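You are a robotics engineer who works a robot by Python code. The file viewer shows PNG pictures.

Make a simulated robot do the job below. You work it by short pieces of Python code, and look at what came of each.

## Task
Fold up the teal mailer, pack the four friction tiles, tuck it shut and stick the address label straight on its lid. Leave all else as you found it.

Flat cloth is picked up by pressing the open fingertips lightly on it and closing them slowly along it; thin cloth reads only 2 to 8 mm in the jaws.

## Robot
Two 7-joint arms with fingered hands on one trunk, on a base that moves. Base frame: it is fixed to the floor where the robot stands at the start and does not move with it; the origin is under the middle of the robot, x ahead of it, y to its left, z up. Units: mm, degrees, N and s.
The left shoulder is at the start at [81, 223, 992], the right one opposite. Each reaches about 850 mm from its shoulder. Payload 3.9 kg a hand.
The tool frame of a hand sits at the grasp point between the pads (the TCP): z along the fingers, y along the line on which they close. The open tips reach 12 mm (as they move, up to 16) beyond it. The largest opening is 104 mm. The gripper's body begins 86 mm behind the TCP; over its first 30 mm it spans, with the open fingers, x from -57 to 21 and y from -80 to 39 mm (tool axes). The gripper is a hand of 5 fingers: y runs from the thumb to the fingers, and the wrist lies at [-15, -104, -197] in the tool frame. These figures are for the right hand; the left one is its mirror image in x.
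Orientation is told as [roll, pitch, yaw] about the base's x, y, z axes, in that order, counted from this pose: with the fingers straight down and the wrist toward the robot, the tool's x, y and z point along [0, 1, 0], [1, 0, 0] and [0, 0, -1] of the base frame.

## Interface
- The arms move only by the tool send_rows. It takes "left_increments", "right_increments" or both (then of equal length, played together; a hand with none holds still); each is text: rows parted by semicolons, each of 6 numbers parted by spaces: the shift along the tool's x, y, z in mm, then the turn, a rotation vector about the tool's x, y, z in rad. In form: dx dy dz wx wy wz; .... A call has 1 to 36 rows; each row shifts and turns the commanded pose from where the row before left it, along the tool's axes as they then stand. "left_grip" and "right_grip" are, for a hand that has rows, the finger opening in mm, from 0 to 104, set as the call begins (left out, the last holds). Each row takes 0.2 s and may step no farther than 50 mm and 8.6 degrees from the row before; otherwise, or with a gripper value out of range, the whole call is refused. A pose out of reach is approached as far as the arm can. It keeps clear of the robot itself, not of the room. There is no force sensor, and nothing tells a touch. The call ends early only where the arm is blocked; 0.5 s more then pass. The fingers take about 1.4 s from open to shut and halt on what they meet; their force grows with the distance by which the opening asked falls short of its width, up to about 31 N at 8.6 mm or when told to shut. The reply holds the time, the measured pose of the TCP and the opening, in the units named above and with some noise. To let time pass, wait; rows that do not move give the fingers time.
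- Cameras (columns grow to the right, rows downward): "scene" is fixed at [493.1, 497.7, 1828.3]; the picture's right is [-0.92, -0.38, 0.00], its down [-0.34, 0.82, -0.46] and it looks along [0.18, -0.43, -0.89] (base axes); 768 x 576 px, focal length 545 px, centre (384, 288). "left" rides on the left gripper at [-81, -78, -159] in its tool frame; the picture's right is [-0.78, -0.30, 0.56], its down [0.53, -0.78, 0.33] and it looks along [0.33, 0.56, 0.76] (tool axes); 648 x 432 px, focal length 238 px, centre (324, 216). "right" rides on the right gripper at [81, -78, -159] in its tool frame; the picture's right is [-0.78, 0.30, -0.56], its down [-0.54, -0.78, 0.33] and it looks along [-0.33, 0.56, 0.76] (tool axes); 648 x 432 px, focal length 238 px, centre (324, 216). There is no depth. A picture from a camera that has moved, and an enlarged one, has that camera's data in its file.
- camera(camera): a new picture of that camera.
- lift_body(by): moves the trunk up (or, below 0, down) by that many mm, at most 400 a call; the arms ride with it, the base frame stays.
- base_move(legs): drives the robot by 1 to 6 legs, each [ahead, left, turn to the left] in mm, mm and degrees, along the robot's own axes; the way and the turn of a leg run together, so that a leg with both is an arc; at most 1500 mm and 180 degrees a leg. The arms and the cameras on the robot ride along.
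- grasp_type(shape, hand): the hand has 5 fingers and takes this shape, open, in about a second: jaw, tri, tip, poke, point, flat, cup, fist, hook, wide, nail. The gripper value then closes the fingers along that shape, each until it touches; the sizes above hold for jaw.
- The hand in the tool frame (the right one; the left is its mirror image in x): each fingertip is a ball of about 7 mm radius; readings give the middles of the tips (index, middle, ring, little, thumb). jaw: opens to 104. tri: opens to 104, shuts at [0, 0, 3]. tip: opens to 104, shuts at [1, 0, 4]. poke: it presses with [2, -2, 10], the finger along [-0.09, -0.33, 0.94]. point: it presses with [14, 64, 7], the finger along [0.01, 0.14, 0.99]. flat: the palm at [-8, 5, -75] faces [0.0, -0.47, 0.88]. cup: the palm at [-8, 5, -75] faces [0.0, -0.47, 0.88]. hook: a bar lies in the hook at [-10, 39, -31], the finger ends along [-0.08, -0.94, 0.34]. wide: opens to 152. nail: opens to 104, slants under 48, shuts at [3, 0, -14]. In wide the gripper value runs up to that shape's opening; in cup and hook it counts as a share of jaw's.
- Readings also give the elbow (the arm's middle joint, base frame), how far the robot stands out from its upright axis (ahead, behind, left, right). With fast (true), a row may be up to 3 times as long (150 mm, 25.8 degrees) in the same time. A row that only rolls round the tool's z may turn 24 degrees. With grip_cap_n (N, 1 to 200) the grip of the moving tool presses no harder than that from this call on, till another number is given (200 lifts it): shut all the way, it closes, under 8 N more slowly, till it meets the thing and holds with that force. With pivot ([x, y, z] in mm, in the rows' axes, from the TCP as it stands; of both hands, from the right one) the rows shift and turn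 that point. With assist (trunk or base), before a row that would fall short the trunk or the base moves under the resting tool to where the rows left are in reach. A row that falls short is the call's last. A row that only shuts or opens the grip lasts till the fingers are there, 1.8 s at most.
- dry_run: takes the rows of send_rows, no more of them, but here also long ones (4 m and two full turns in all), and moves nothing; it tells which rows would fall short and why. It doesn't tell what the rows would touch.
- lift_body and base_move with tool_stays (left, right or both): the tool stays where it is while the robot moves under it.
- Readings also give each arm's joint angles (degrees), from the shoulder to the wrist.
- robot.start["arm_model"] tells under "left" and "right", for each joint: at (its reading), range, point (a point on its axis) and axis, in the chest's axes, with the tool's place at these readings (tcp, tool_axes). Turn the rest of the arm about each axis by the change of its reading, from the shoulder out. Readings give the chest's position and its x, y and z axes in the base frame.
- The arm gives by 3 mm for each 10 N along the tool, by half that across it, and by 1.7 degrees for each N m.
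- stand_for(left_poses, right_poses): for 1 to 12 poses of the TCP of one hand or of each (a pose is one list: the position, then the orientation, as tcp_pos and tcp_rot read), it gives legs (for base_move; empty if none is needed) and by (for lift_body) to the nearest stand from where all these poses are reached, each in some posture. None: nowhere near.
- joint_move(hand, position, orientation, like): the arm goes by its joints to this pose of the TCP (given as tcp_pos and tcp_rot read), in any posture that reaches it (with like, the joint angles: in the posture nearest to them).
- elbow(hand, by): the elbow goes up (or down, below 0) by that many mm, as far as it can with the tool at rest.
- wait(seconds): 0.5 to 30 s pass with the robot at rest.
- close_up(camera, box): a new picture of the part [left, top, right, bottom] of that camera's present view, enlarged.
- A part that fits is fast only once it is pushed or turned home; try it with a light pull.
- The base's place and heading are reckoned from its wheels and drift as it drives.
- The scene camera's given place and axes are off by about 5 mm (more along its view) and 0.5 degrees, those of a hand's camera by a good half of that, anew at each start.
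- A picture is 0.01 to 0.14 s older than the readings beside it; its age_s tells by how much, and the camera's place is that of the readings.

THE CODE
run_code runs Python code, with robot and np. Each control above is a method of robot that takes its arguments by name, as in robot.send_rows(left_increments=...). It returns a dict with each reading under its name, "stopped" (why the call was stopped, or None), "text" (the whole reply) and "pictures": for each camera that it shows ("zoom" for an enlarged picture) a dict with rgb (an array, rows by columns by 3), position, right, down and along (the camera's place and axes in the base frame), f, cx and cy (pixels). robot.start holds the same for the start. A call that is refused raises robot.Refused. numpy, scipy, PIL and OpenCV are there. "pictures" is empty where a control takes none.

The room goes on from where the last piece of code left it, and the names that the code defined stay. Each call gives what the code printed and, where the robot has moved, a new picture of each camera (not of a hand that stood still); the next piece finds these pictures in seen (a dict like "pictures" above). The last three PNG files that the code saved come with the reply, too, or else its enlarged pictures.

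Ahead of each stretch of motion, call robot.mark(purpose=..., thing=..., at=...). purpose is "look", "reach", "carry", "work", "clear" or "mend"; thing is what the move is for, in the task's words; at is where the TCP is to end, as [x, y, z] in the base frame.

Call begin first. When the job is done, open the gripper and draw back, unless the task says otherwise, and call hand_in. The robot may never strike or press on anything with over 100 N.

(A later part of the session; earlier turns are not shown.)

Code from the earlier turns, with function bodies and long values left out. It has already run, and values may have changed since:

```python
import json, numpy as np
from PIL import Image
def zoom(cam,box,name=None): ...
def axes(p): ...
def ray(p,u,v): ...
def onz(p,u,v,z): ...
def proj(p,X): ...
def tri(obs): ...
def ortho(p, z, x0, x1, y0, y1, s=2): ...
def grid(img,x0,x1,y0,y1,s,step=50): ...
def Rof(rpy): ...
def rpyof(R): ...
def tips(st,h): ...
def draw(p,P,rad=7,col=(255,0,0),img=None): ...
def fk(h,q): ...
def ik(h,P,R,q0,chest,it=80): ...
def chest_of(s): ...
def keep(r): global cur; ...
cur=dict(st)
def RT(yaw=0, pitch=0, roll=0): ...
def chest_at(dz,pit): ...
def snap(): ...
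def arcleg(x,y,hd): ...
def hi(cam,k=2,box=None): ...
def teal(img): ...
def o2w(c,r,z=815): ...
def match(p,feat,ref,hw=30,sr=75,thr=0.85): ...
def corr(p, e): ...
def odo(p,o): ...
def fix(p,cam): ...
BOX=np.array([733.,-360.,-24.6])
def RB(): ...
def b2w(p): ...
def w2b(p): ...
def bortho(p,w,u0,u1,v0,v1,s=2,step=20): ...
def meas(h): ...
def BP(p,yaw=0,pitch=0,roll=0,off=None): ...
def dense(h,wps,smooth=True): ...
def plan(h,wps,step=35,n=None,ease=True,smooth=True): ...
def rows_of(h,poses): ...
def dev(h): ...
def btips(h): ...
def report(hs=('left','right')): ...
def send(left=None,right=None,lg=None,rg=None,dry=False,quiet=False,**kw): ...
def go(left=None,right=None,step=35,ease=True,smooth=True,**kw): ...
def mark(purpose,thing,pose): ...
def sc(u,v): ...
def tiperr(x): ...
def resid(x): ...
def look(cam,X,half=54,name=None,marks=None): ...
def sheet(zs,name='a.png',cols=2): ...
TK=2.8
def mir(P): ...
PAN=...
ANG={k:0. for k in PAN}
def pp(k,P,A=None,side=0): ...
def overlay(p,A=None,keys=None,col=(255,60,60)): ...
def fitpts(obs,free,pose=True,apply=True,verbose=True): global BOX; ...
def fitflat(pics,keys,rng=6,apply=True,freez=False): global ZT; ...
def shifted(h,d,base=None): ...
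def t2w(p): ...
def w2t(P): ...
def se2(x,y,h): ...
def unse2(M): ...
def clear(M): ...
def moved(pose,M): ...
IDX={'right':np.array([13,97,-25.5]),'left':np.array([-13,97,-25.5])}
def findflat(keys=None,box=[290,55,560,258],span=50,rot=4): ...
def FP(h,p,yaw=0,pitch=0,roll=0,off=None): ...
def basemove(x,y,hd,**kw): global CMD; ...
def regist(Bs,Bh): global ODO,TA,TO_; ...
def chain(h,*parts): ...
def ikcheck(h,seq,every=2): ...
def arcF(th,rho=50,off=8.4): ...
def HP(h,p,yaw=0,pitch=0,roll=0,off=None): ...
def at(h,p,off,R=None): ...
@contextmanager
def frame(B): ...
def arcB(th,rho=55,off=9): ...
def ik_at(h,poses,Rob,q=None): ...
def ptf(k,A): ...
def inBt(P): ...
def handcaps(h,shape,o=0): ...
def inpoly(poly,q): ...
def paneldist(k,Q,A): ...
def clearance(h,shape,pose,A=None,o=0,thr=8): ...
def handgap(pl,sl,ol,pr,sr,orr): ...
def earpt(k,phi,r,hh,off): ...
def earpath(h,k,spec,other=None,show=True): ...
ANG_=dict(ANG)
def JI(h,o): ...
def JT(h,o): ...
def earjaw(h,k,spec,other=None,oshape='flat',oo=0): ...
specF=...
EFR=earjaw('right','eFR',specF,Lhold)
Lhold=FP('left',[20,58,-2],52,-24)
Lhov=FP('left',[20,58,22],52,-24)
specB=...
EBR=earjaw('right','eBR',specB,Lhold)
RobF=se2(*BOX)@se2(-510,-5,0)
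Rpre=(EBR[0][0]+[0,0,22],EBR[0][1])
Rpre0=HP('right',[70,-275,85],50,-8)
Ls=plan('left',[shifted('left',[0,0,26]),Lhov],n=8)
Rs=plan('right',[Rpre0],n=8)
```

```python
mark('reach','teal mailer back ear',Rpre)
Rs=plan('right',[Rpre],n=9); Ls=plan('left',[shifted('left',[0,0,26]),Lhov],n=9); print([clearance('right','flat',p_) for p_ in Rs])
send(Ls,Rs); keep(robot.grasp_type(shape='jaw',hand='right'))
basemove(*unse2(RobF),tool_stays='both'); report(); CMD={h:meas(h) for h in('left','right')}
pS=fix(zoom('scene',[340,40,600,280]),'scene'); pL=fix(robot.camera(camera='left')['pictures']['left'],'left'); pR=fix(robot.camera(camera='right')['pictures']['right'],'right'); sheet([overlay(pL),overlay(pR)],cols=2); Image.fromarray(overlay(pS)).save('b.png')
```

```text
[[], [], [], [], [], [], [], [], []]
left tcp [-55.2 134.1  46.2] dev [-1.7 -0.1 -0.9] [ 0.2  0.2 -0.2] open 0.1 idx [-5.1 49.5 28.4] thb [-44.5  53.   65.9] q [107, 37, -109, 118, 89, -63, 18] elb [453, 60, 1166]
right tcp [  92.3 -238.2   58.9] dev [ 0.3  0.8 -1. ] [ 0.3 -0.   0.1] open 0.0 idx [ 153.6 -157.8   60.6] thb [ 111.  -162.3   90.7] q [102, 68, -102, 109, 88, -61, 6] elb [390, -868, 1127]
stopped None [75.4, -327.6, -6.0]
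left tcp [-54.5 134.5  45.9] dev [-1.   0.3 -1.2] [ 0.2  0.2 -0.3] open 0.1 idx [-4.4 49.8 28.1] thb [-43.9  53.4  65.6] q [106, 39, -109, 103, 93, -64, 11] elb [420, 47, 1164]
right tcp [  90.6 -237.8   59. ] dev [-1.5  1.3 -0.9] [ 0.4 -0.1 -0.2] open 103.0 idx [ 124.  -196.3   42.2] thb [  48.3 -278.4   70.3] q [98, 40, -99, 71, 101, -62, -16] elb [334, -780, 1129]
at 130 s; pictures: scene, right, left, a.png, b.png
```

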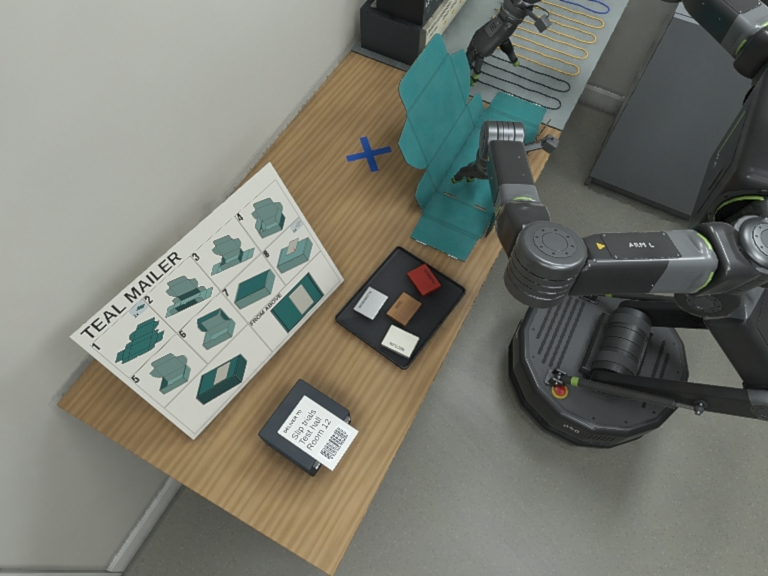

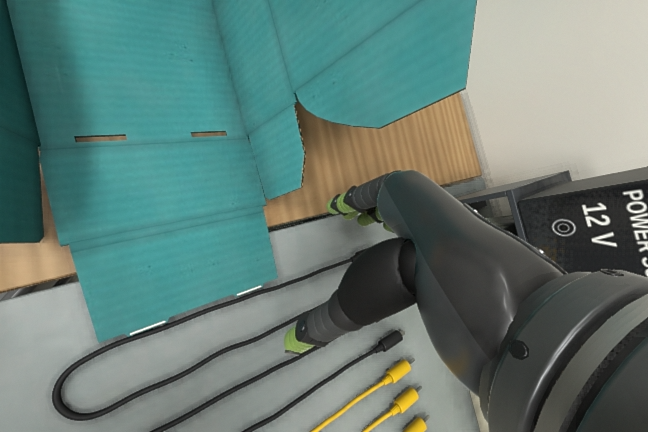

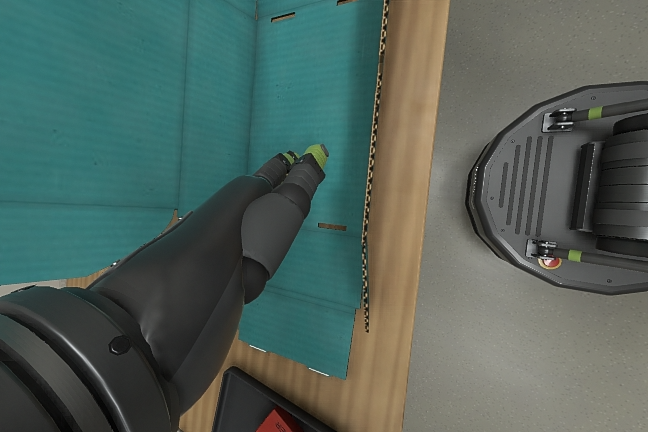

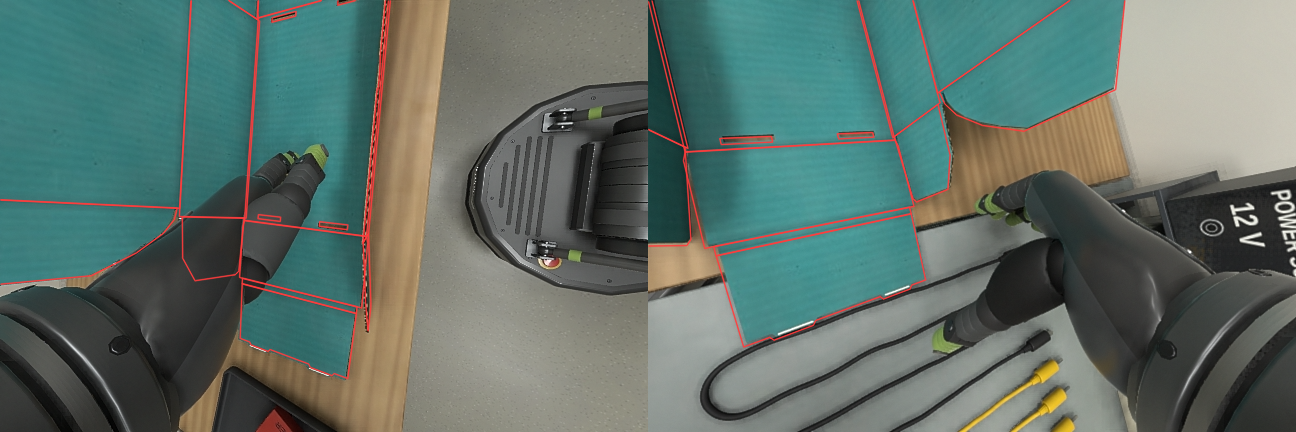

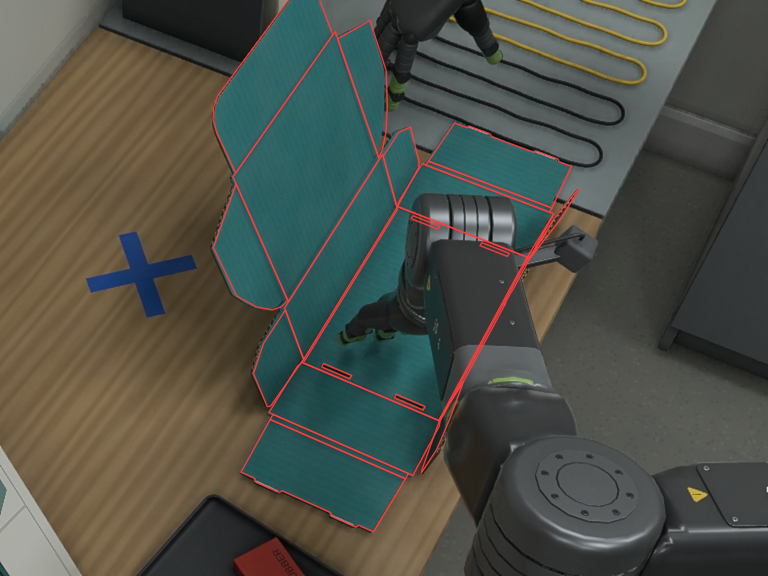

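```python
SIDES=['oR','sR','iR','oL','sL','iL']
fitflat([pS],SIDES,5); Bs=BOX.copy()
hR=fix(zoom('right',[0,110,324,350]),'right'); hL=fix(hi('left',2,[162,0,486,432]),'left')
fitflat([hR],SIDES,5,apply=False); fitflat([hL],SIDES,5,apply=False); fitflat([hR,hL],SIDES,5); regist(Bs,BOX)
import io,contextlib
def quiet(f,*a,**k):
    with contextlib.redirect_stdout(io.StringIO()): return f(*a,**k)
EBR=quiet(earjaw,'right','eBR',specB); Lhold=FP('left',[20,58,-2],52,-24)
mark('reach','teal mailer back ear',EBR[1])
send(plan('left',[Lhold],n=5),plan('right',EBR[:2],n=5),rg=66)
mark('work','teal mailer back ear',EBR[-1])
send(right=plan('right',EBR[2:],n=12)); report(['left']); print(cur['right_fingertips'])
ANG.update(eBR=145,B=59)
def three(box=[340,40,600,280]):
    global pS,pL,pR
    pS=fix(zoom('scene',box),'scene'); pL=fix(robot.camera(camera='left')['pictures']['left'],'left'); pR=fix(robot.camera(camera='right')['pictures']['right'],'right'); sheet([overlay(pL),overlay(pR)],cols=2); Image.fromarray(overlay(pS)).save('b.png')
three()
```

```text
n 95 box [ 585.77 -377.68   -5.84] shift [1.74 0.44 0.16 0.  ] med 0.39
n 60 box [ 586.25 -376.98   -6.12] shift [ 0.48  0.7  -0.28  0.  ] med 0.13
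n 96 box [ 585.12 -377.44   -6.23] shift [-0.65  0.24 -0.39  0.  ] med 0.37
n 155 box [ 585.83 -377.07   -6.03] shift [ 0.05  0.61 -0.19  0.  ] med 0.35
odo [-2.53 -0.92  0.11]
left tcp [-53.1 133.8  25.9] dev [ 0.4 -0.4  2.8] [-0.9 -0.7 -0.1] open 0.1 idx [-2.5 49.  10.4] thb [-42.5  53.2  47.3] q [103, 39, -109, 103, 90, -61, 11] elb [421, 49, 1148]
right tcp [  87.2 -198.5   40.3] dev [ 0.5 -2.1  2.3] [-0.3  0.1 -0.1] open 68.6 idx [ 109.7 -167.8   27. ] thb [  58.6 -227.5   47.2] q [96, 36, -99, 72, 97, -60, -10] elb [346, -762, 1120]
right tcp [ 21.1 -95.3  32.7] dev [-1.6 -1.6  1.9] [ 0.1 -0.2 -0.2] open 68.1 idx [ 57.9 -79.5  36.9] thb [ -17.2 -105.9   21.4] q [89, 40, -99, 113, 33, -60, 76] elb [331, -780, 1085]
left tcp [-52.2 132.9  27.5] dev [ 1.3 -1.3  4.4] [-1.5 -1.3 -0. ] open 0.1 idx [-1.3 48.  13.6] thb [-41.7  52.5  49.9] q [103, 39, -109, 103, 90, -60, 11] elb [420, 52, 1150]
[[5.9, 39.7, 3.6], [-10.6, 39.8, 4.2], [-27.3, 40.2, -0.4], [-40.9, 43.1, -11.5], [-0.4, -41.2, 3.4]]
at 135 s; pictures: scene, right, left, a.png, b.png
```

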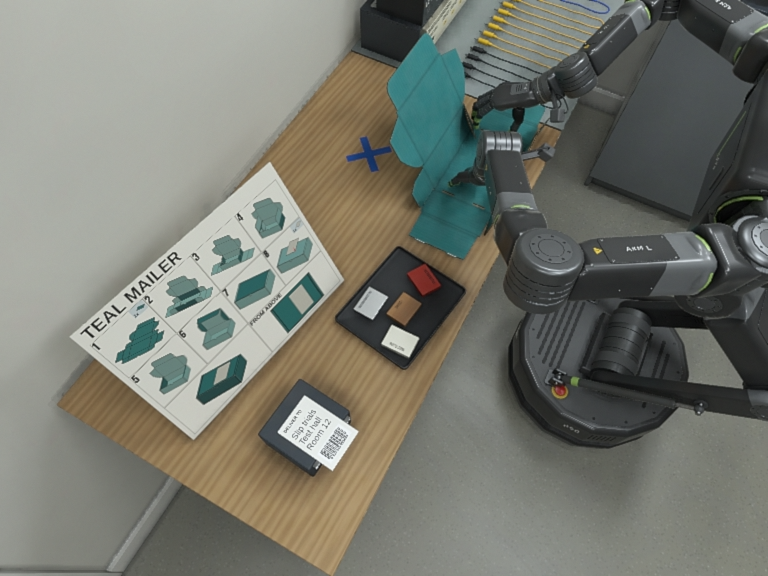

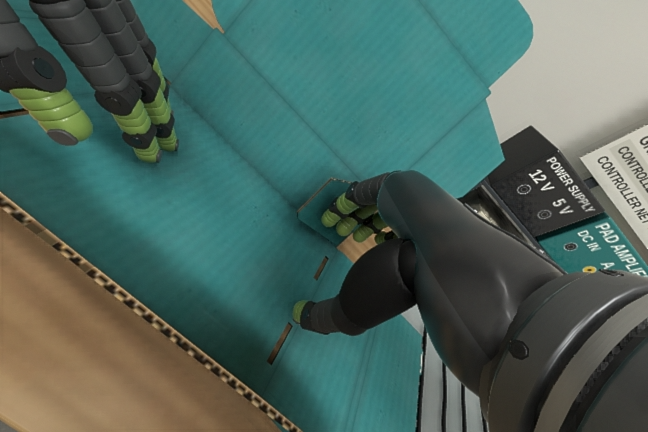

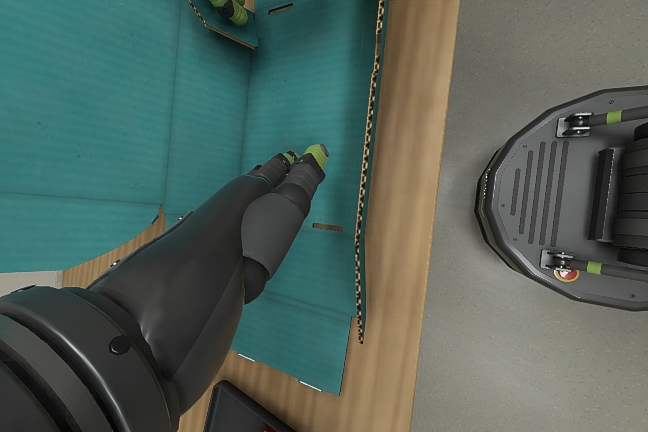

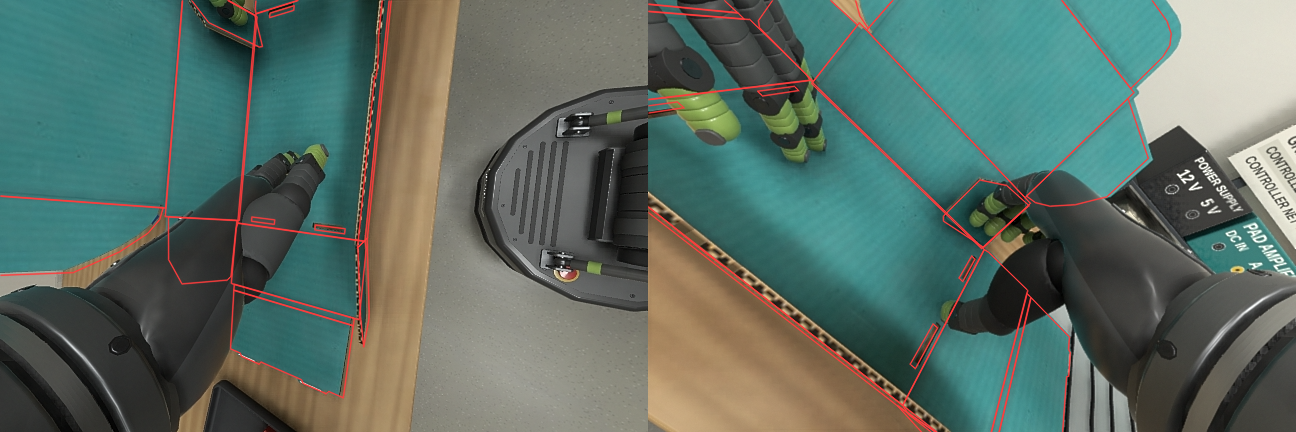

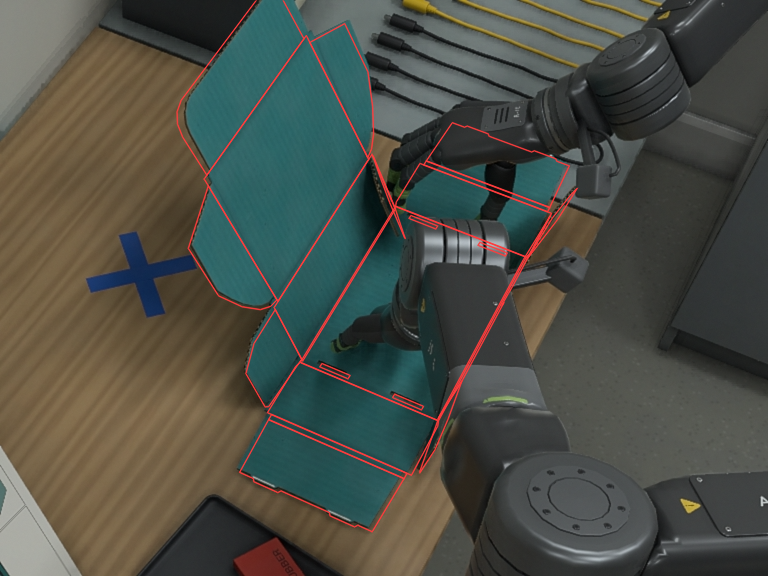

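```python
ANG.update(eBR=76,B=67)
specF=[(-7,81,45,32,27,48,24,6),(-5,82,42,32,10,48,22,6),(20,88,40,32,10,48,20,7),(45,88,40,32,9,48,16,6),(70,86,40,32,9,48,12,4),(95,81,40,32,8,48,8,3),(122,77,40,32,8,48,4,3),(148,81,40,32,7,20,0,5)]
EFR=quiet(earjaw,'right','eFR',specF)
Rw=[HP('right',c_,y_,p_,0,off=JI('right',56)) for c_,y_,p_ in(([36,-100,40],20,8),([28,-150,42],26,4),([-30,-198,42],28,2),([-100,-196,36],28,4))]+[EFR[0]]
Rs=plan('right',Rw,n=13); print([clearance('right','jaw',p_,o=50) for p_ in Rs])
Rf=None; c0=CMD['right']; CMD['right']=EFR[0]; Rf=plan('right',EFR[1:7],n=9); CMD['right']=c0
send(right=Rs+Rf+[EFR[7]],dry=True)
```

```text
[['eBR:ring -8'], ['eBR:mid -8'], ['eBR:idx -8'], ['eBR:idx 7'], [], [], [], [], [], [], [], ['eFR:mid 6'], ['eFR:ring -2']]
every row is in reach
right fingertips at the last pose, as now bent (base frame): [[550.0, -455.0, 861.0], [548.0, -472.0, 861.0], [547.0, -488.0, 865.0], [547.0, -503.0, 877.0], [469.0, -453.0, 854.0]]
at 135 s; pictures: scene
```

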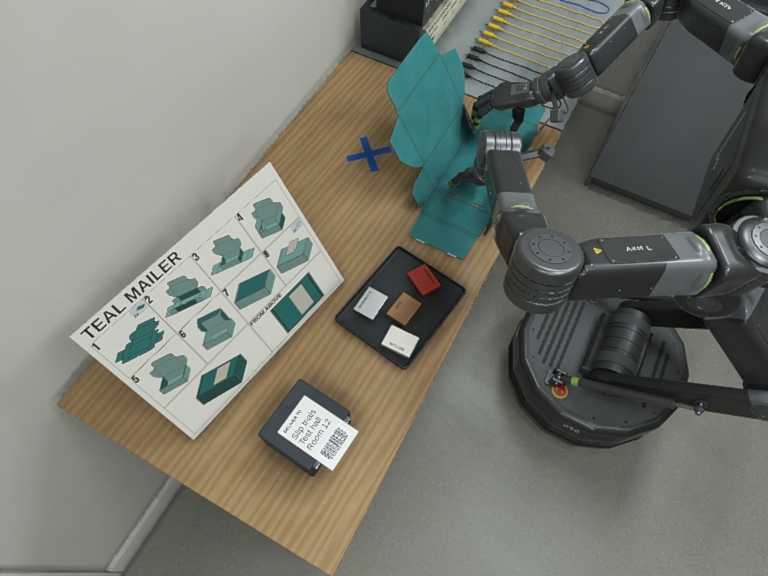

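```python
mark('reach','teal mailer front ear',EFR[0]); send(right=Rs,rg=48)
mark('work','teal mailer front ear',EFR[7]); send(right=Rf); send(right=plan('right',[EFR[7]],n=3),rg=20); report(['left']); print(cur['right_fingertips'])
ANG.update(eFR=148); three()
```

```text
right tcp [-134.6 -175.2   29.8] dev [-0.3 -5.7  1.1] [ 0.2 -0.5 -0.8] open 46.7 idx [-107.9 -157.6   29. ] thb [-162.8 -187.9   23.9] q [90, 66, -106, 142, 31, -58, 71] elb [207, -863, 1099]
right tcp [ -73.6 -105.5   44.5] dev [-1.6 -1.8  1. ] [ 0.  -0.1  0.2] open 48.7 idx [-41.9 -97.2  42.6] thb [-104.7 -108.3   40.5] q [92, 41, -100, 129, 40, -80, 91] elb [328, -781, 1102]
right tcp [-67.5 -89.7  40. ] dev [-0.7 -3.9  0.2] [-0.3 -0.2 -0. ] open 20.9 idx [-55.  -84.7  39.5] thb [-72.  -89.3  41.8] q [91, 35, -100, 127, 37, -86, 97] elb [348, -757, 1093]
left tcp [-51.  134.5  26.5] dev [2.5 0.3 3.4] [-1.4 -1.3  0.4] open 0.1 idx [ 0.5 50.  12.4] thb [-39.9  54.1  48.7] q [103, 39, -109, 103, 90, -60, 12] elb [419, 51, 1150]
[[5.0, 12.4, 1.6], [-11.4, 11.1, 1.4], [-27.6, 15.2, 0.0], [-43.4, 16.6, -11.6], [0.4, -4.3, -2.2]]
at 142 s; pictures: scene, right, a.png, b.png
```

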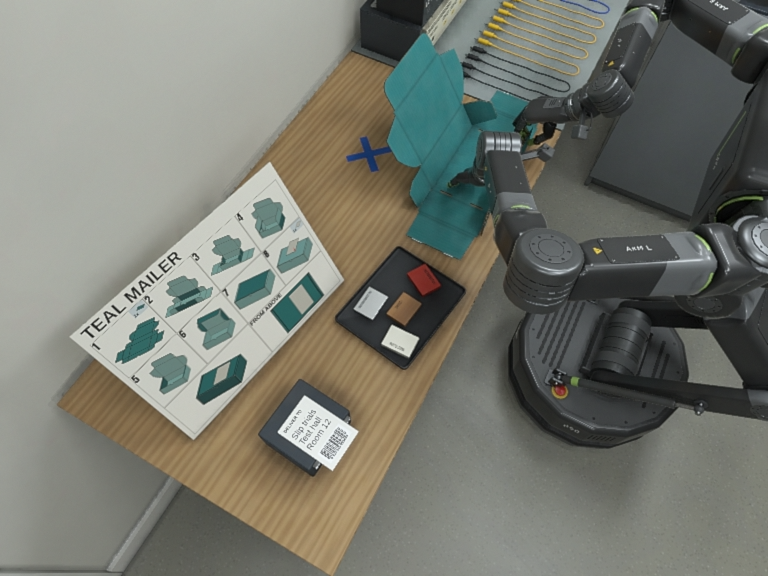

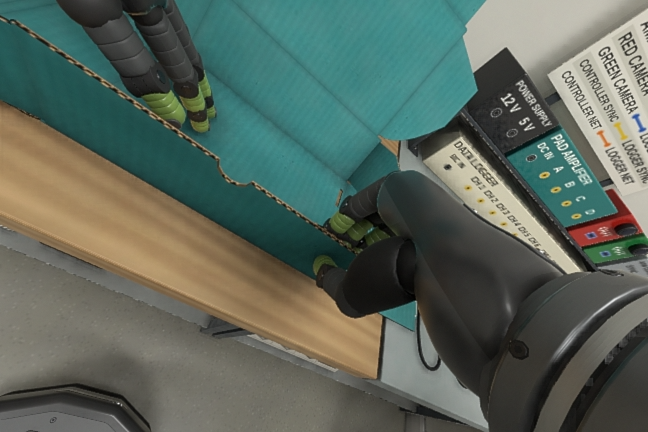

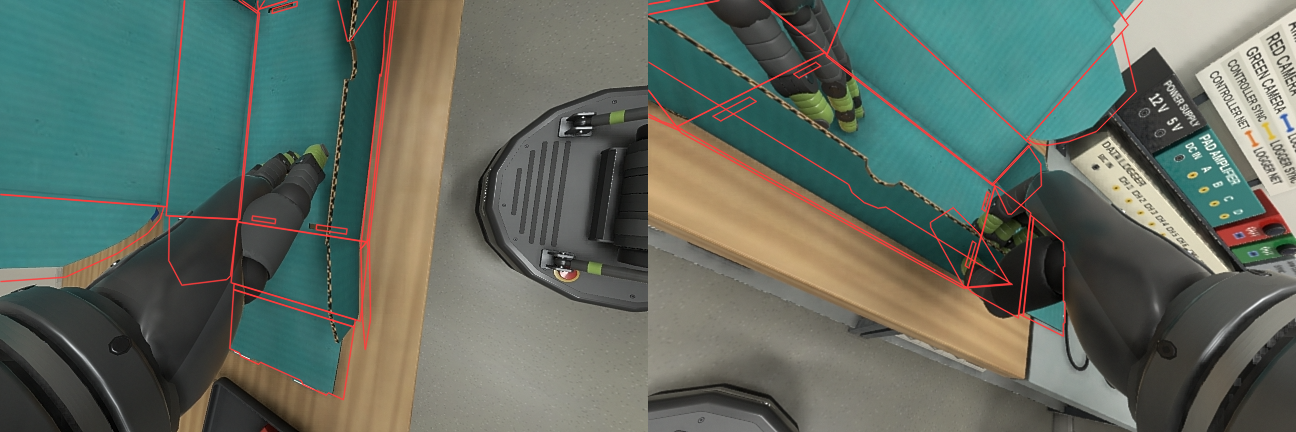

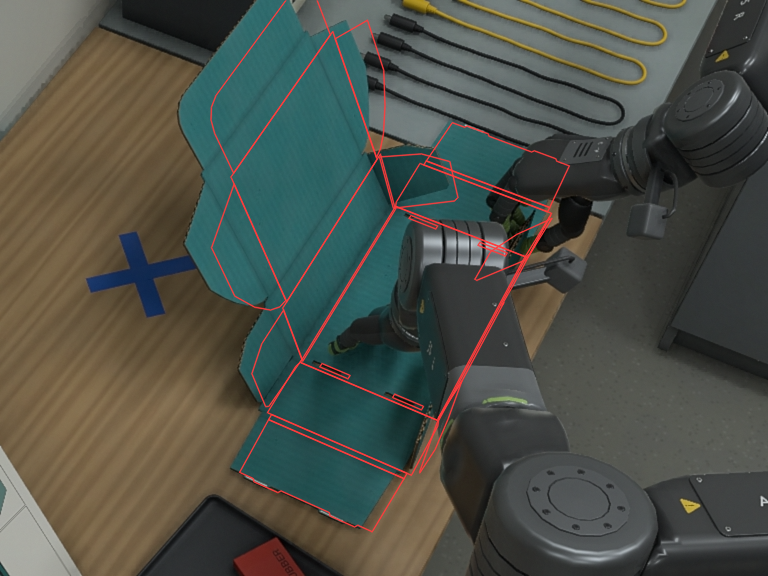

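```python
import inspect
three()
```

```text
at 142 s; pictures: a.png, b.png
```

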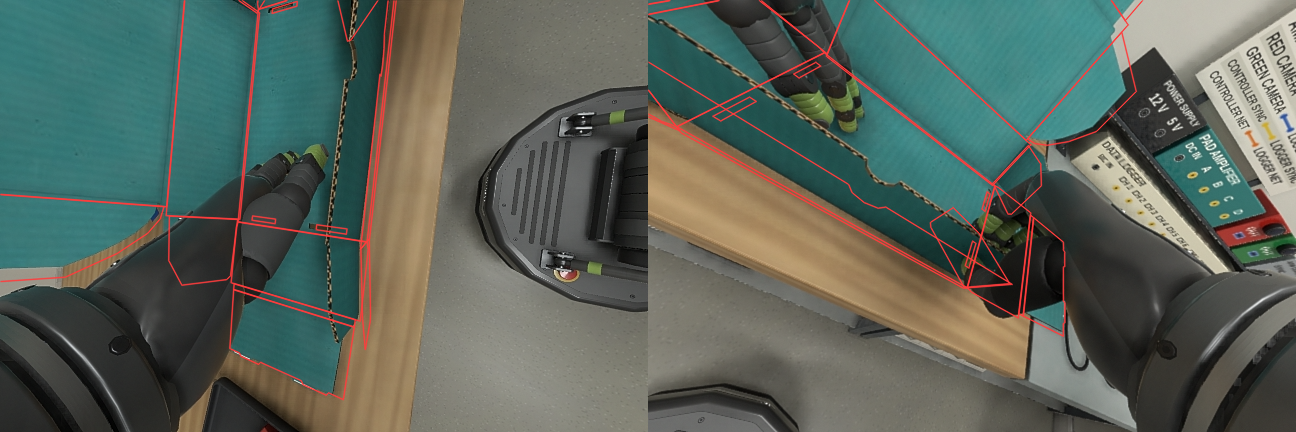

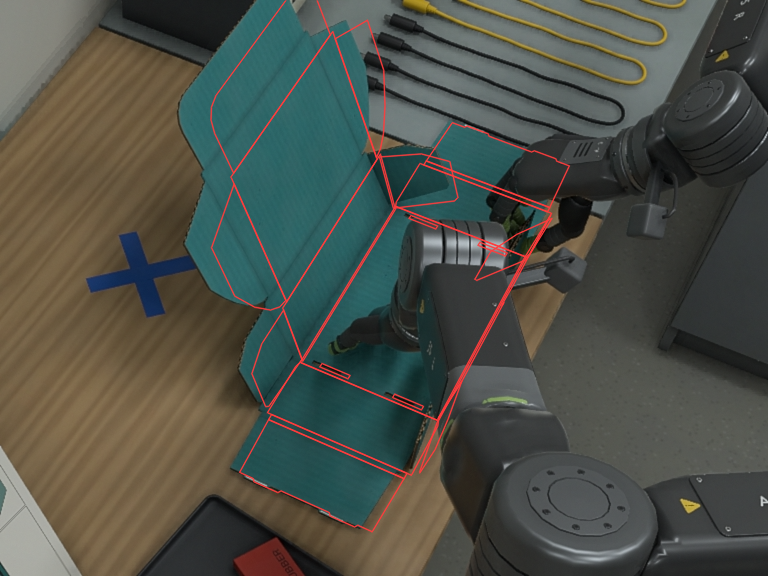

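```python
report()
print(cur['robot x, y, heading'], cur['right_fingertips'])
ps=[HP('right',[-45,-275,22],90,45,0,off=JI('right',0)),HP('right',[-45,-235,22],90,45,0,off=JI('right',0)),HP('right',[-35,-170,95],90,50,0,off=JI('right',46)),HP('right',[-25,-86,107],90,50,0,off=JI('right',46)),HP('right',[-20,-65,78],90,19,0,off=JI('right',46)),HP('right',[-20,-70,38],90,0,0,off=JI('right',40)),HP('right',[-20,-98,30],90,0,0,off=JI('right',10))]
ik_at('right',ps,se2(*cur['robot x, y, heading']))
for p in ps: print(w2b(p[0]+p[1]@[-15,-104,-197]).round(), w2t(p[0]+p[1]@[-15,-104,-197]).round())
pl=[HP('left',[-79,4,95],0,8),HP('left',[-79,4,42],0,8)]
ik_at('left',pl,se2(*cur['robot x, y, heading']))
for j in robot.start['arm_model']['right']['joints'] if 'joints' in robot.start['arm_model']['right'] else []: print(j['range'])
print(robot.start['arm_model']['right'].keys() if isinstance(robot.start['arm_model']['right'],dict) else robot.start['arm_model']['right'])
pF=fix(robot.camera(camera='scene')['pictures']['scene'],'scene'); Image.fromarray(pF['rgb']).save('c.png')
```

```text
left tcp [-51.  134.5  26.5] dev [2.5 0.3 3.4] [-1.4 -1.3  0.4] open 0.1 idx [ 0.5 50.  12.4] thb [-39.9  54.1  48.7] q [103, 39, -109, 103, 90, -60, 12] elb [419, 51, 1150]
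right tcp [-67.5 -89.7  40. ] dev [-0.7 -3.9  0.2] [-0.3 -0.2 -0. ] open 20.9 idx [-55.  -84.7  39.5] thb [-72.  -89.3  41.8] q [91, 35, -100, 127, 37, -86, 97] elb [348, -757, 1093]
[75.4, -327.6, -6.1] [[5.0, 12.4, 1.6], [-11.4, 11.1, 1.4], [-27.6, 15.2, 0.0], [-43.4, 16.6, -11.6], [0.4, -4.3, -2.2]]
right [71, 57, -92, 60, -6, 83, 65] 0 0 [239, -837, 1039]
right [64, 56, -80, 67, -13, 77, 70] 0 0 [233, -834, 1020]
right [64, 55, -74, 75, -13, 71, 77] 0 0 [239, -830, 1018]
right [65, 48, -72, 80, -17, 59, 82] 0 0 [268, -807, 1006]
right [85, 45, -88, 88, -47, 52, 112] 0 0 [307, -798, 1076]
right [91, 39, -94, 88, -65, 56, 130] 0 0 [336, -772, 1098]
right [88, 40, -91, 88, -67, 58, 129] 0 0 [329, -778, 1086]
[ -24. -496.   86.] [[  96. -294.]]
[ -24. -456.   86.] [[  96. -254.]]
[ -14. -410.  122.] [[ 106. -208.]]
[  -4. -326.  134.] [[ 116. -124.]]
[   1. -257.  224.] [[121. -55.]]
[   1. -201.  239.] [[121.   1.]]
[   1. -214.  231.] [[121. -12.]]
left [103, 20, -102, 124, 48, -91, 107] 0 0 [456, -49, 1157]
left [91, 21, -101, 122, 36, -93, 105] 0 0 [457, -47, 1092]
dict_keys(['at', 'range', 'point', 'axis', 'slides', 'tcp', 'tool_axes'])
at 142 s; pictures: c.png
```

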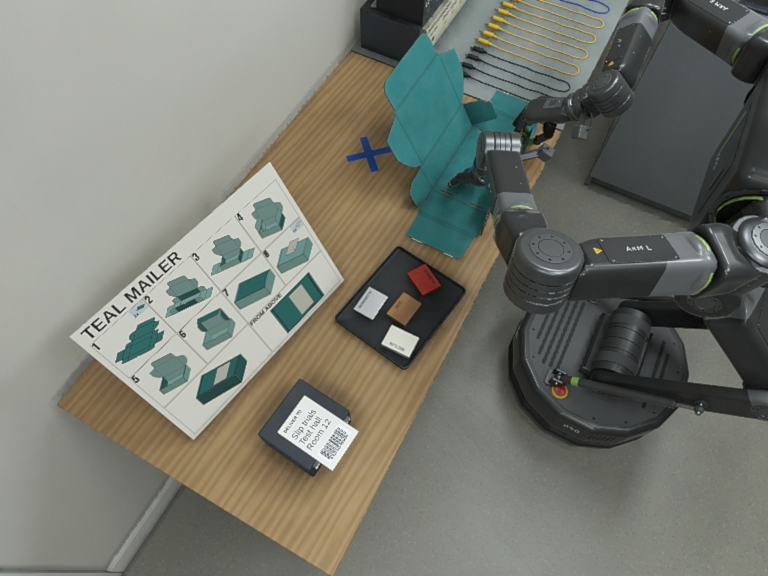

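```python
z=hi('scene',4,[60,150,360,440]); im=z['rgb']
Image.fromarray(im).rotate(-40,expand=True,resample=Image.BICUBIC).save('c.png')
print(im.shape); print(robot.start['arm_model']['right']['range'])
```

```text
(1728, 1536, 3)
[[-66.0, 170.0], [-23.0, 147.0], [-147.0, 147.0], [2.0, 144.0], [-164.0, 164.0], [-115.0, 115.0], [-172.0, 172.0]]
at 142 s; pictures: none, as the robot has not moved
```

View c.png

```text
The path c.png is not an absolute path, it should start with `/`. Maybe you meant /c.png?
```

```python
import os
I=Image.fromarray(im).rotate(-40,expand=True,resample=Image.BICUBIC); print(I.size, os.getcwd())
I.crop((450,400,2050,1500)).resize((1280,880)).save('c.png')
```

```text
(2288, 2312) /workdir/runs/start0
at 142 s; pictures: c.png
```

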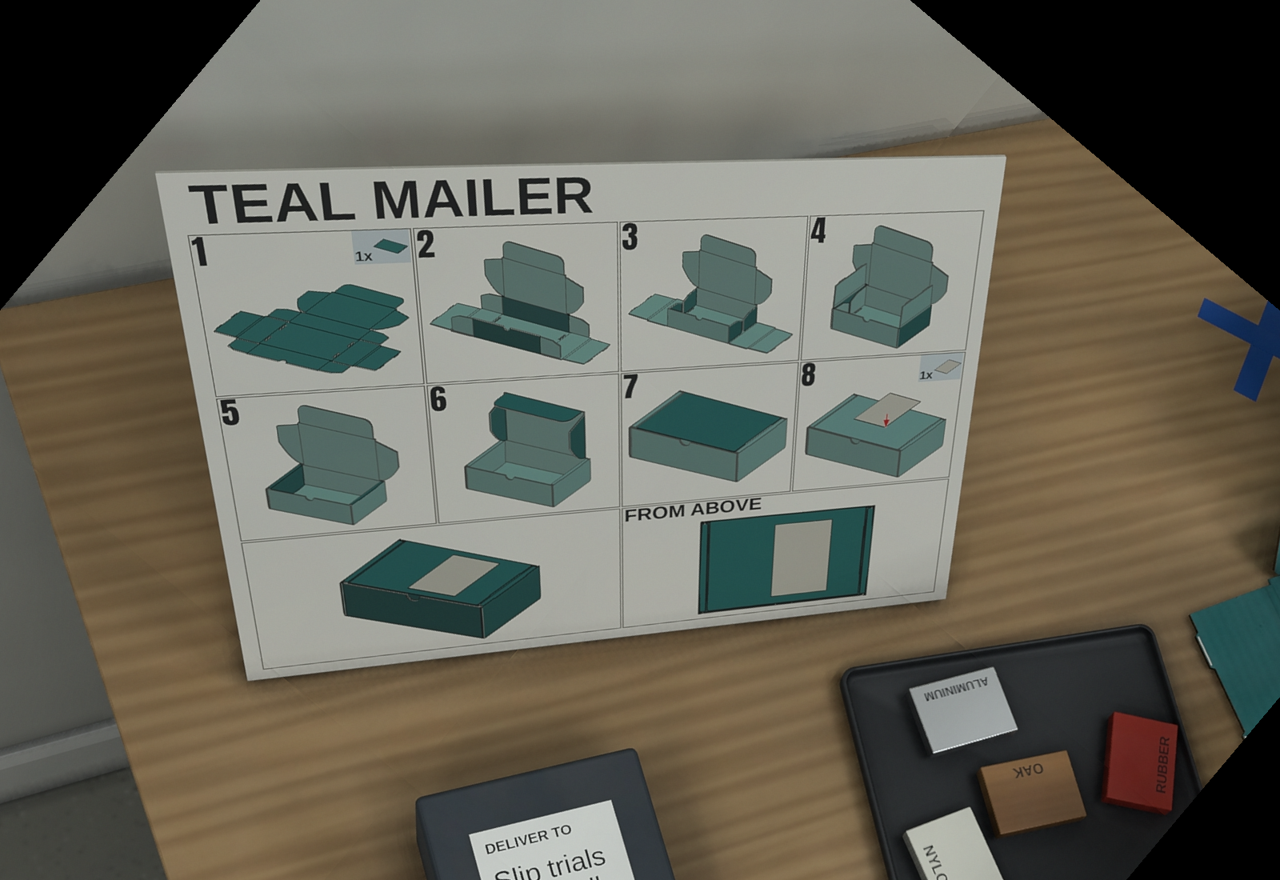

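```python
r1=shifted('right',[0,0,3]); r2=shifted('right',[0,-4,50]); r3=HP('right',[-45,-255,85],70,35,0,off=JI('right',48))
R=chain('right',([r1],2),([r2,r3],14))
l1=shifted('left',[-3,0,45]); l2=HP('left',[-79,4,104],0,8)
Lq=[CMD['left']]*5+plan('left',[l1,l2],n=11)
A=dict(ANG); A.update(B=59,eFR=90)
for i in range(0,16,1): print(i,clearance('left','flat',Lq[i],A,thr=10),handgap(Lq[i],'flat',0,R[i],'jaw',48))
send(Lq,R,dry=True)
```

```text
0 ['base:mid -8', 'table:mid -9'] (52, 'cam', 'cam')
1 ['base:mid -8', 'table:mid -9'] (52, 'cam', 'cam')
2 ['base:mid -8', 'table:mid -9'] (56, 'cam', 'cam')
3 ['base:mid -8', 'table:mid -9'] (64, 'cam', 'cam')
4 ['base:mid -8', 'table:mid -9'] (83, 'cam', 'cam')
5 [] (102, 'cam', 'cam')
6 [] (129, 'cam', 'cam')
7 [] (143, 'thb', 'idx')
8 [] (153, 'thb', 'idx')
9 [] (164, 'thb', 'idx')
10 [] (174, 'thb', 'idx')
11 [] (184, 'thb', 'idx')
12 [] (193, 'thb', 'idx')
13 [] (200, 'thb', 'idx')
14 [] (208, 'thb', 'idx')
15 [] (216, 'thb', 'idx')
every row is in reach
left fingertips at the last pose, as now bent (base frame): [[598.0, -386.0, 962.0], [612.0, -364.0, 962.0], [603.0, -341.0, 961.0], [581.0, -317.0, 968.0], [552.0, -410.0, 980.0]]
right fingertips at the last pose, as now bent (base frame): [[507.0, -643.0, 898.0], [521.0, -651.0, 898.0], [536.0, -657.0, 900.0], [548.0, -668.0, 911.0], [505.0, -660.0, 891.0]]
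at 142 s; pictures: scene
```

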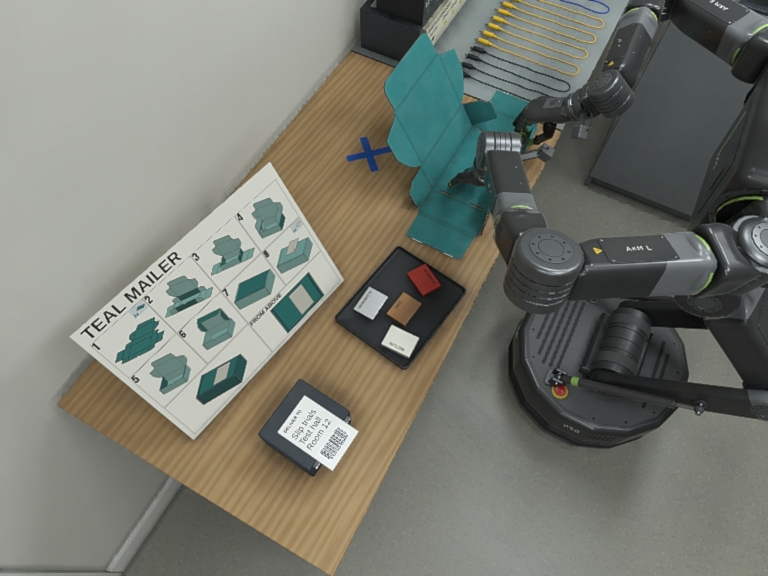

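```python
mark('clear','teal mailer, right front ear',r3)
send(Lq,R,rg=48)
keep(robot.grasp_type(shape='jaw',hand='left')); report()
ANG.update(B=59,eFR=88)
three()
```

```text
left tcp [-78.6   5.1 104.5] dev [0.4 1.1 0.5] [-0.   0.1  0. ] open 0.1 idx [ 13.5  -7.1 141.4] thb [-29.3 -36.1 158.8] q [109, 20, -105, 125, 51, -87, 110] elb [452, -52, 1188]
right tcp [ -49.1 -285.    71.8] dev [-0.3 -1.9  1.3] [ 0.1 -0.3  0.1] open 48.8 idx [ -44.9 -257.3   87.6] thb [ -57.4 -308.    50.5] q [23, 61, -15, 94, 129, -63, -73] elb [127, -845, 972]
left tcp [-79.6   4.  103.6] dev [-0.6  0.  -0.4] [ 0.1  0.2 -0.1] open 99.7 idx [-20.6  -2.  108.3] thb [-129.7   -6.3   92.2] q [109, 20, -105, 125, 51, -87, 110] elb [452, -52, 1188]
right tcp [ -48.8 -286.6   71.3] dev [ 0.  -3.6  0.8] [ 0.1 -0.2  0. ] open 48.8 idx [ -44.6 -259.    87.1] thb [ -57.2 -309.6   50. ] q [23, 61, -15, 94, 129, -63, -73] elb [127, -845, 972]
at 148 s; pictures: scene, right, left, a.png, b.png
```

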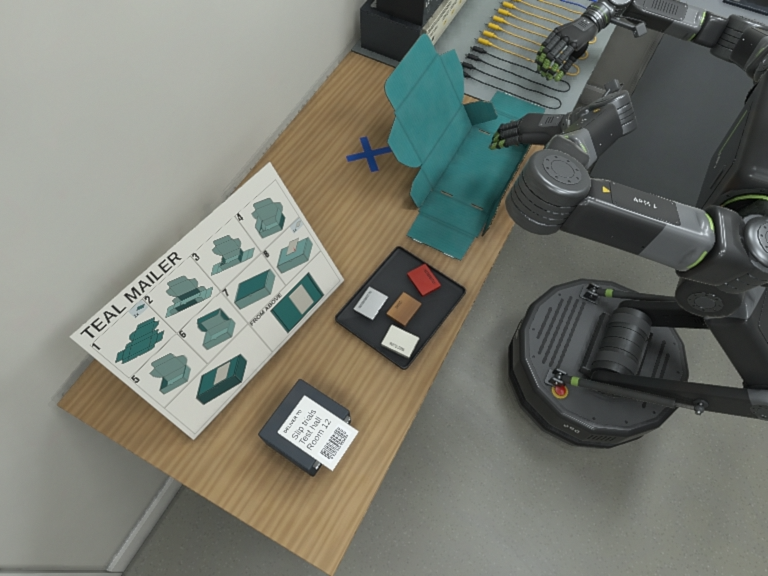

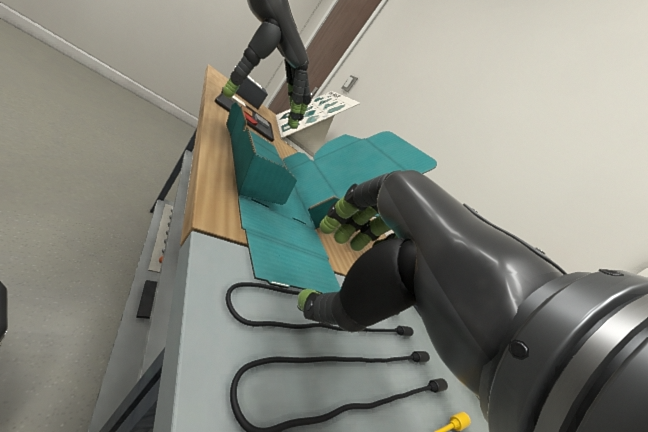

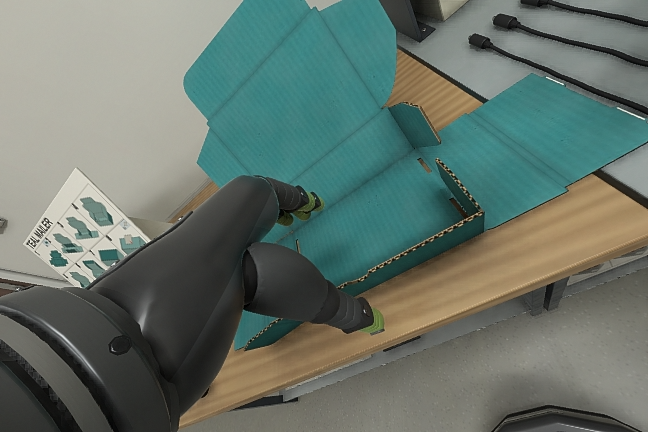

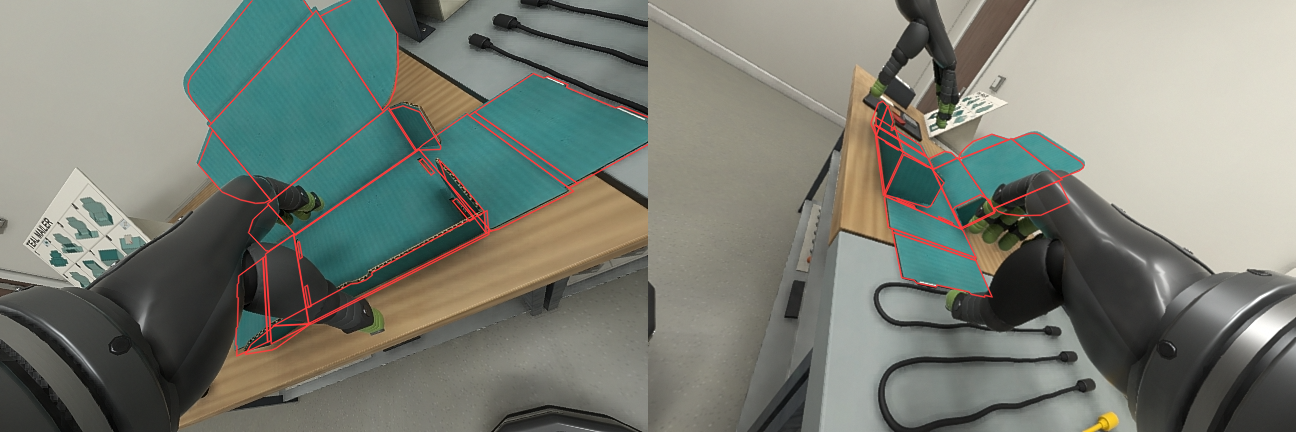

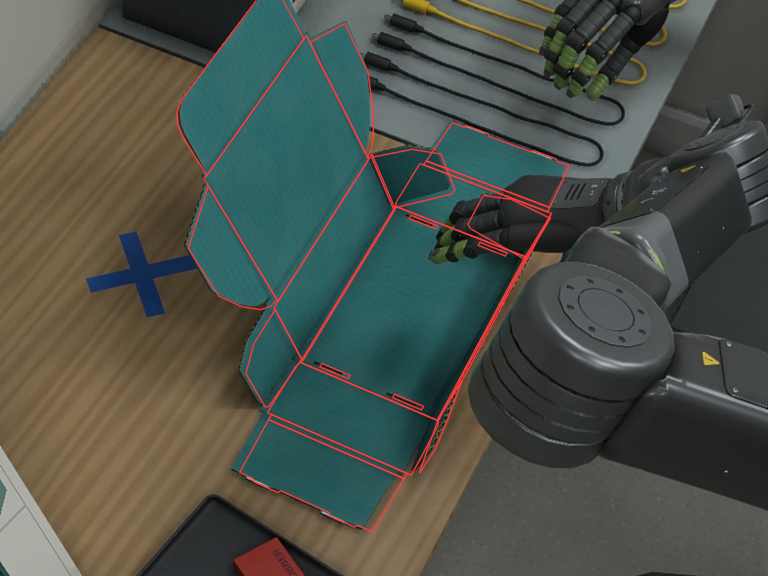

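```python
print(SIDES)
hS=fix(hi('scene',4,[370,60,560,270]),'scene'); hL=fix(hi('left',2),'left'); hR=fix(hi('right',3,[216,100,432,330]),'right')
fitflat([hS],SIDES,apply=False); fitflat([hL],SIDES,apply=False); fitflat([hR],SIDES,apply=False); fitflat([hS,hL,hR],SIDES)
zL=look('left',b2w([0,-110,40]),half=90); zR=look('right',b2w([-20,-110,40]),half=81)
sheet([zL,zR,overlay(zL),overlay(zR)],cols=2)
```

```text
['oR', 'sR', 'iR', 'oL', 'sL', 'iL']
n 62 box [ 583.23 -375.64   -6.55] shift [-2.6   1.43 -0.52  0.  ] med 0.35
n 73 box [ 588.37 -376.03   -5.81] shift [2.55 1.04 0.21 0.  ] med 0.37
n 84 box [ 591.02 -377.26   -6.8 ] shift [ 5.2  -0.19 -0.77  0.  ] med 0.42
n 194 box [ 587.88 -376.49   -5.8 ] shift [2.05 0.58 0.23 0.  ] med 0.57
at 148 s; pictures: a.png
```

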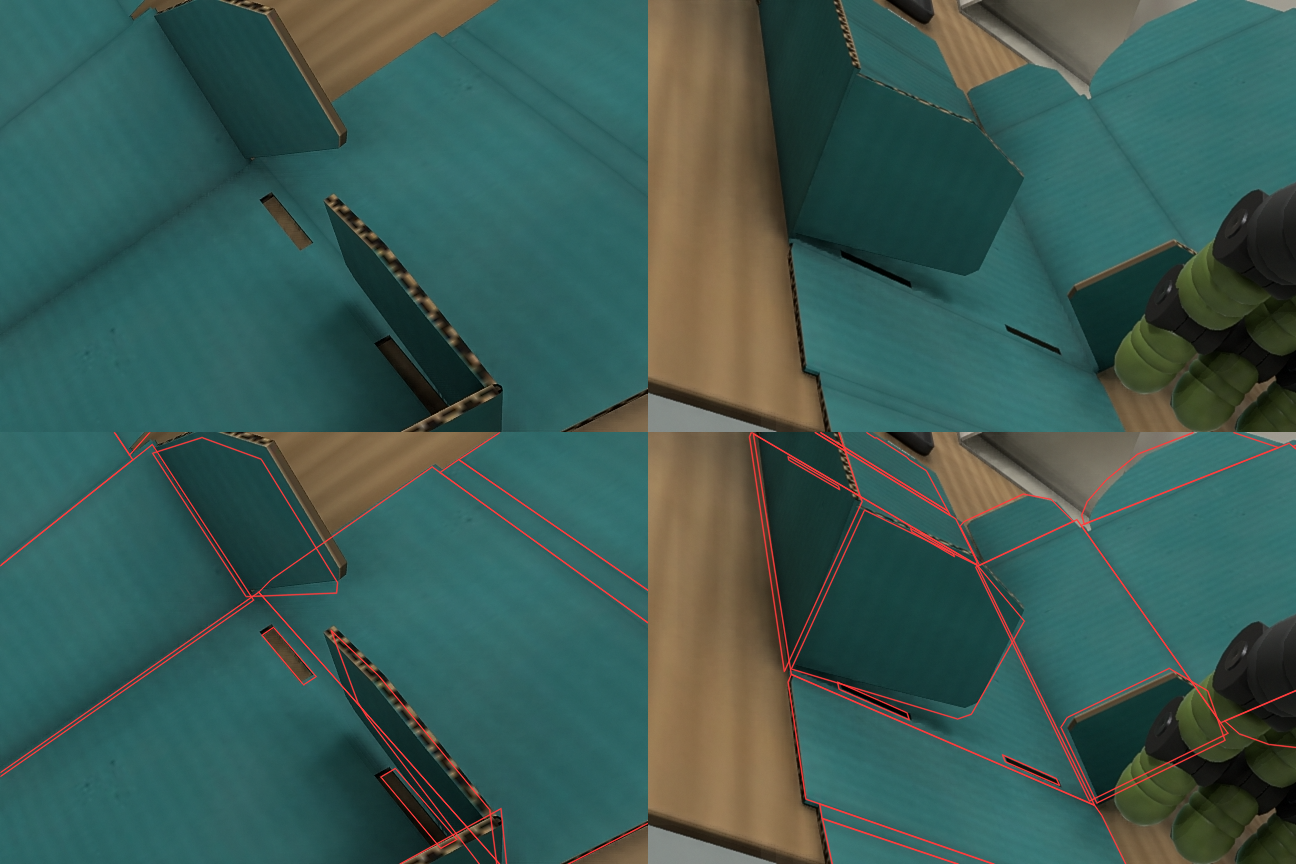

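```python
ANG.update(F=79,B=57,eBR=73,eFR=88)
from scipy.optimize import minimize
import matplotlib; matplotlib.use('Agg'); import matplotlib.pyplot as plt
LEN=np.array([67.3,6.5,67.7])
def chainpts(a,w0=0):
    c=np.radians(np.cumsum(a)); P=[np.array([-113.,1.4+w0])]
    for L,t in zip(LEN,c): P.append(P[-1]+L*np.array([-np.cos(t),np.sin(t)]))
    return np.array(P)
def segd(Q,a,b):
    d=b-a; t=np.clip((Q-a)@d/(d@d),0,1); return np.linalg.norm(Q-a-t[:,None]*d,axis=1)
def simroll(h,poses,opens,w0s,sub=6,plot=None,name='c.png'):
    a=np.zeros(3); amax=np.zeros(3); out=[]; sg=1 if h=='right' else -1; prev=None
    for i,(pose,o,w0) in enumerate(zip(poses,opens,w0s)):
        P,Rr,N=handcaps(h,'jaw',o); Q=w2b(pose[0]+P@pose[1].T); Q[:,1]*=sg
        m=np.isin(N,['idx','idx2','mid','mid2','ring','ring2','lit','lit2','thb','thb2','palm'])
        cur_=(Q,Rr,N,w0)
        if prev is not None and len(prev[0])!=len(Q):
            Pp,_,_=handcaps(h,'jaw',o); Qp=w2b(poses[i-1][0]+Pp@poses[i-1][1].T); Qp[:,1]*=sg; prev=(Qp,Rr,N,prev[3])
        for s in (np.linspace(0,1,sub+1)[1:] if prev is not None else [1]):
            Qs=Q if prev is None else prev[0]+(Q-prev[0])*s; ws=w0 if prev is None else prev[3]+(w0-prev[3])*s
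            mm=m&(abs(Qs[:,0])<74); q=Qs[mm][:,1:]; r=Rr[mm]-1.5; nn=N[mm]
            def pen(a):
                C=chainpts(a,ws); return np.clip(r+1.4-np.min([segd(q,C[j],C[j+1]) for j in range(3)],0),0,None)
            def E(a):
                st=np.clip(0.585*(np.maximum(amax,0)-17),0,None); e=0.5*3.5*np.sum((a-st)**2)*np.pi/180
                e+=0.5*3*np.sum(pen(a)**2)+50*max(0,a[0]-91)**2+50*np.sum(np.clip(a[1:]-125,0,None)**2)
                return e
            for it in range(3):
                a=minimize(E,a,method='L-BFGS-B',bounds=[(x-3,x+3) for x in a]).x; amax=np.maximum(amax,a)
        p_=pen(a); out.append((a.copy(),Q[m][:,1:],Rr[m],w0)); prev=cur_
        print(i,'o',round(o),a.round(),round(a.sum()),{str(n):round(float(3*p_[nn==n].sum()),1) for n in set(nn[p_>0.01])},'tip',chainpts(a,w0)[-1].round())
    if plot:
        fig,ax=plt.subplots(int(np.ceil(len(plot)/4)),4,figsize=(14,3.1*np.ceil(len(plot)/4))); ax=ax.ravel()
        for x,i in zip(ax,plot):
            a,q,r,w0=out[i]
            for c,rr in zip(q,r): x.add_patch(plt.Circle(c,rr,color='gray',alpha=.25,lw=0))
            C=chainpts(a,w0); x.plot(np.r_[0,C[:,0]],np.r_[1.4+w0,C[:,1]],'c',lw=3); x.set_xlim(-330,0); x.set_ylim(0,200); x.set_aspect(1); x.set_title(str(i))
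        plt.tight_layout(); plt.savefig(name,dpi=90); plt.close()
    return out
def rp(h,u,v,w,pit,o,yaw=90): return HP(h,[u,v if h=='right' else -v,w],yaw,pit,0,off=JI(h,o))
spec=[(-62,-285,22,45,0,46),(-62,-250,22,45,0,46),(-62,-232,23,45,0,46),(-60,-215,34,45,0,34),(-58,-195,50,46,0,18),(-56,-177,66,47,0,4),(-54,-158,80,48,0,0),(-52,-138,92,50,0,0),(-50,-120,101,52,15,0),(-46,-104,106,53,30,0),(-42,-88,104,50,46,0),(-38,-74,93,36,46,0),(-34,-66,78,21,46,0),(-30,-64,62,8,46,0),(-26,-66,46,0,46,0),(-22,-72,34,0,38,0),(-22,-86,30,0,24,0),(-22,-99,28,0,10,0)]
poses=[rp('right',*s[:5]) for s in spec]
out=simroll('right',poses,[s[4] for s in spec],[s[5] for s in spec],plot=[1,2,3,4,5,6,7,8,9,10,11,12,13,14,15,17])
```

```text
Traceback (most recent call last):
  File "code86", line 3, in <module>
    import matplotlib; matplotlib.use('Agg'); import matplotlib.pyplot as plt
    ^^^^^^^^^^^^^^^^^
ModuleNotFoundError: No module named 'matplotlib'
at 148 s; pictures: none, as the robot has not moved
```

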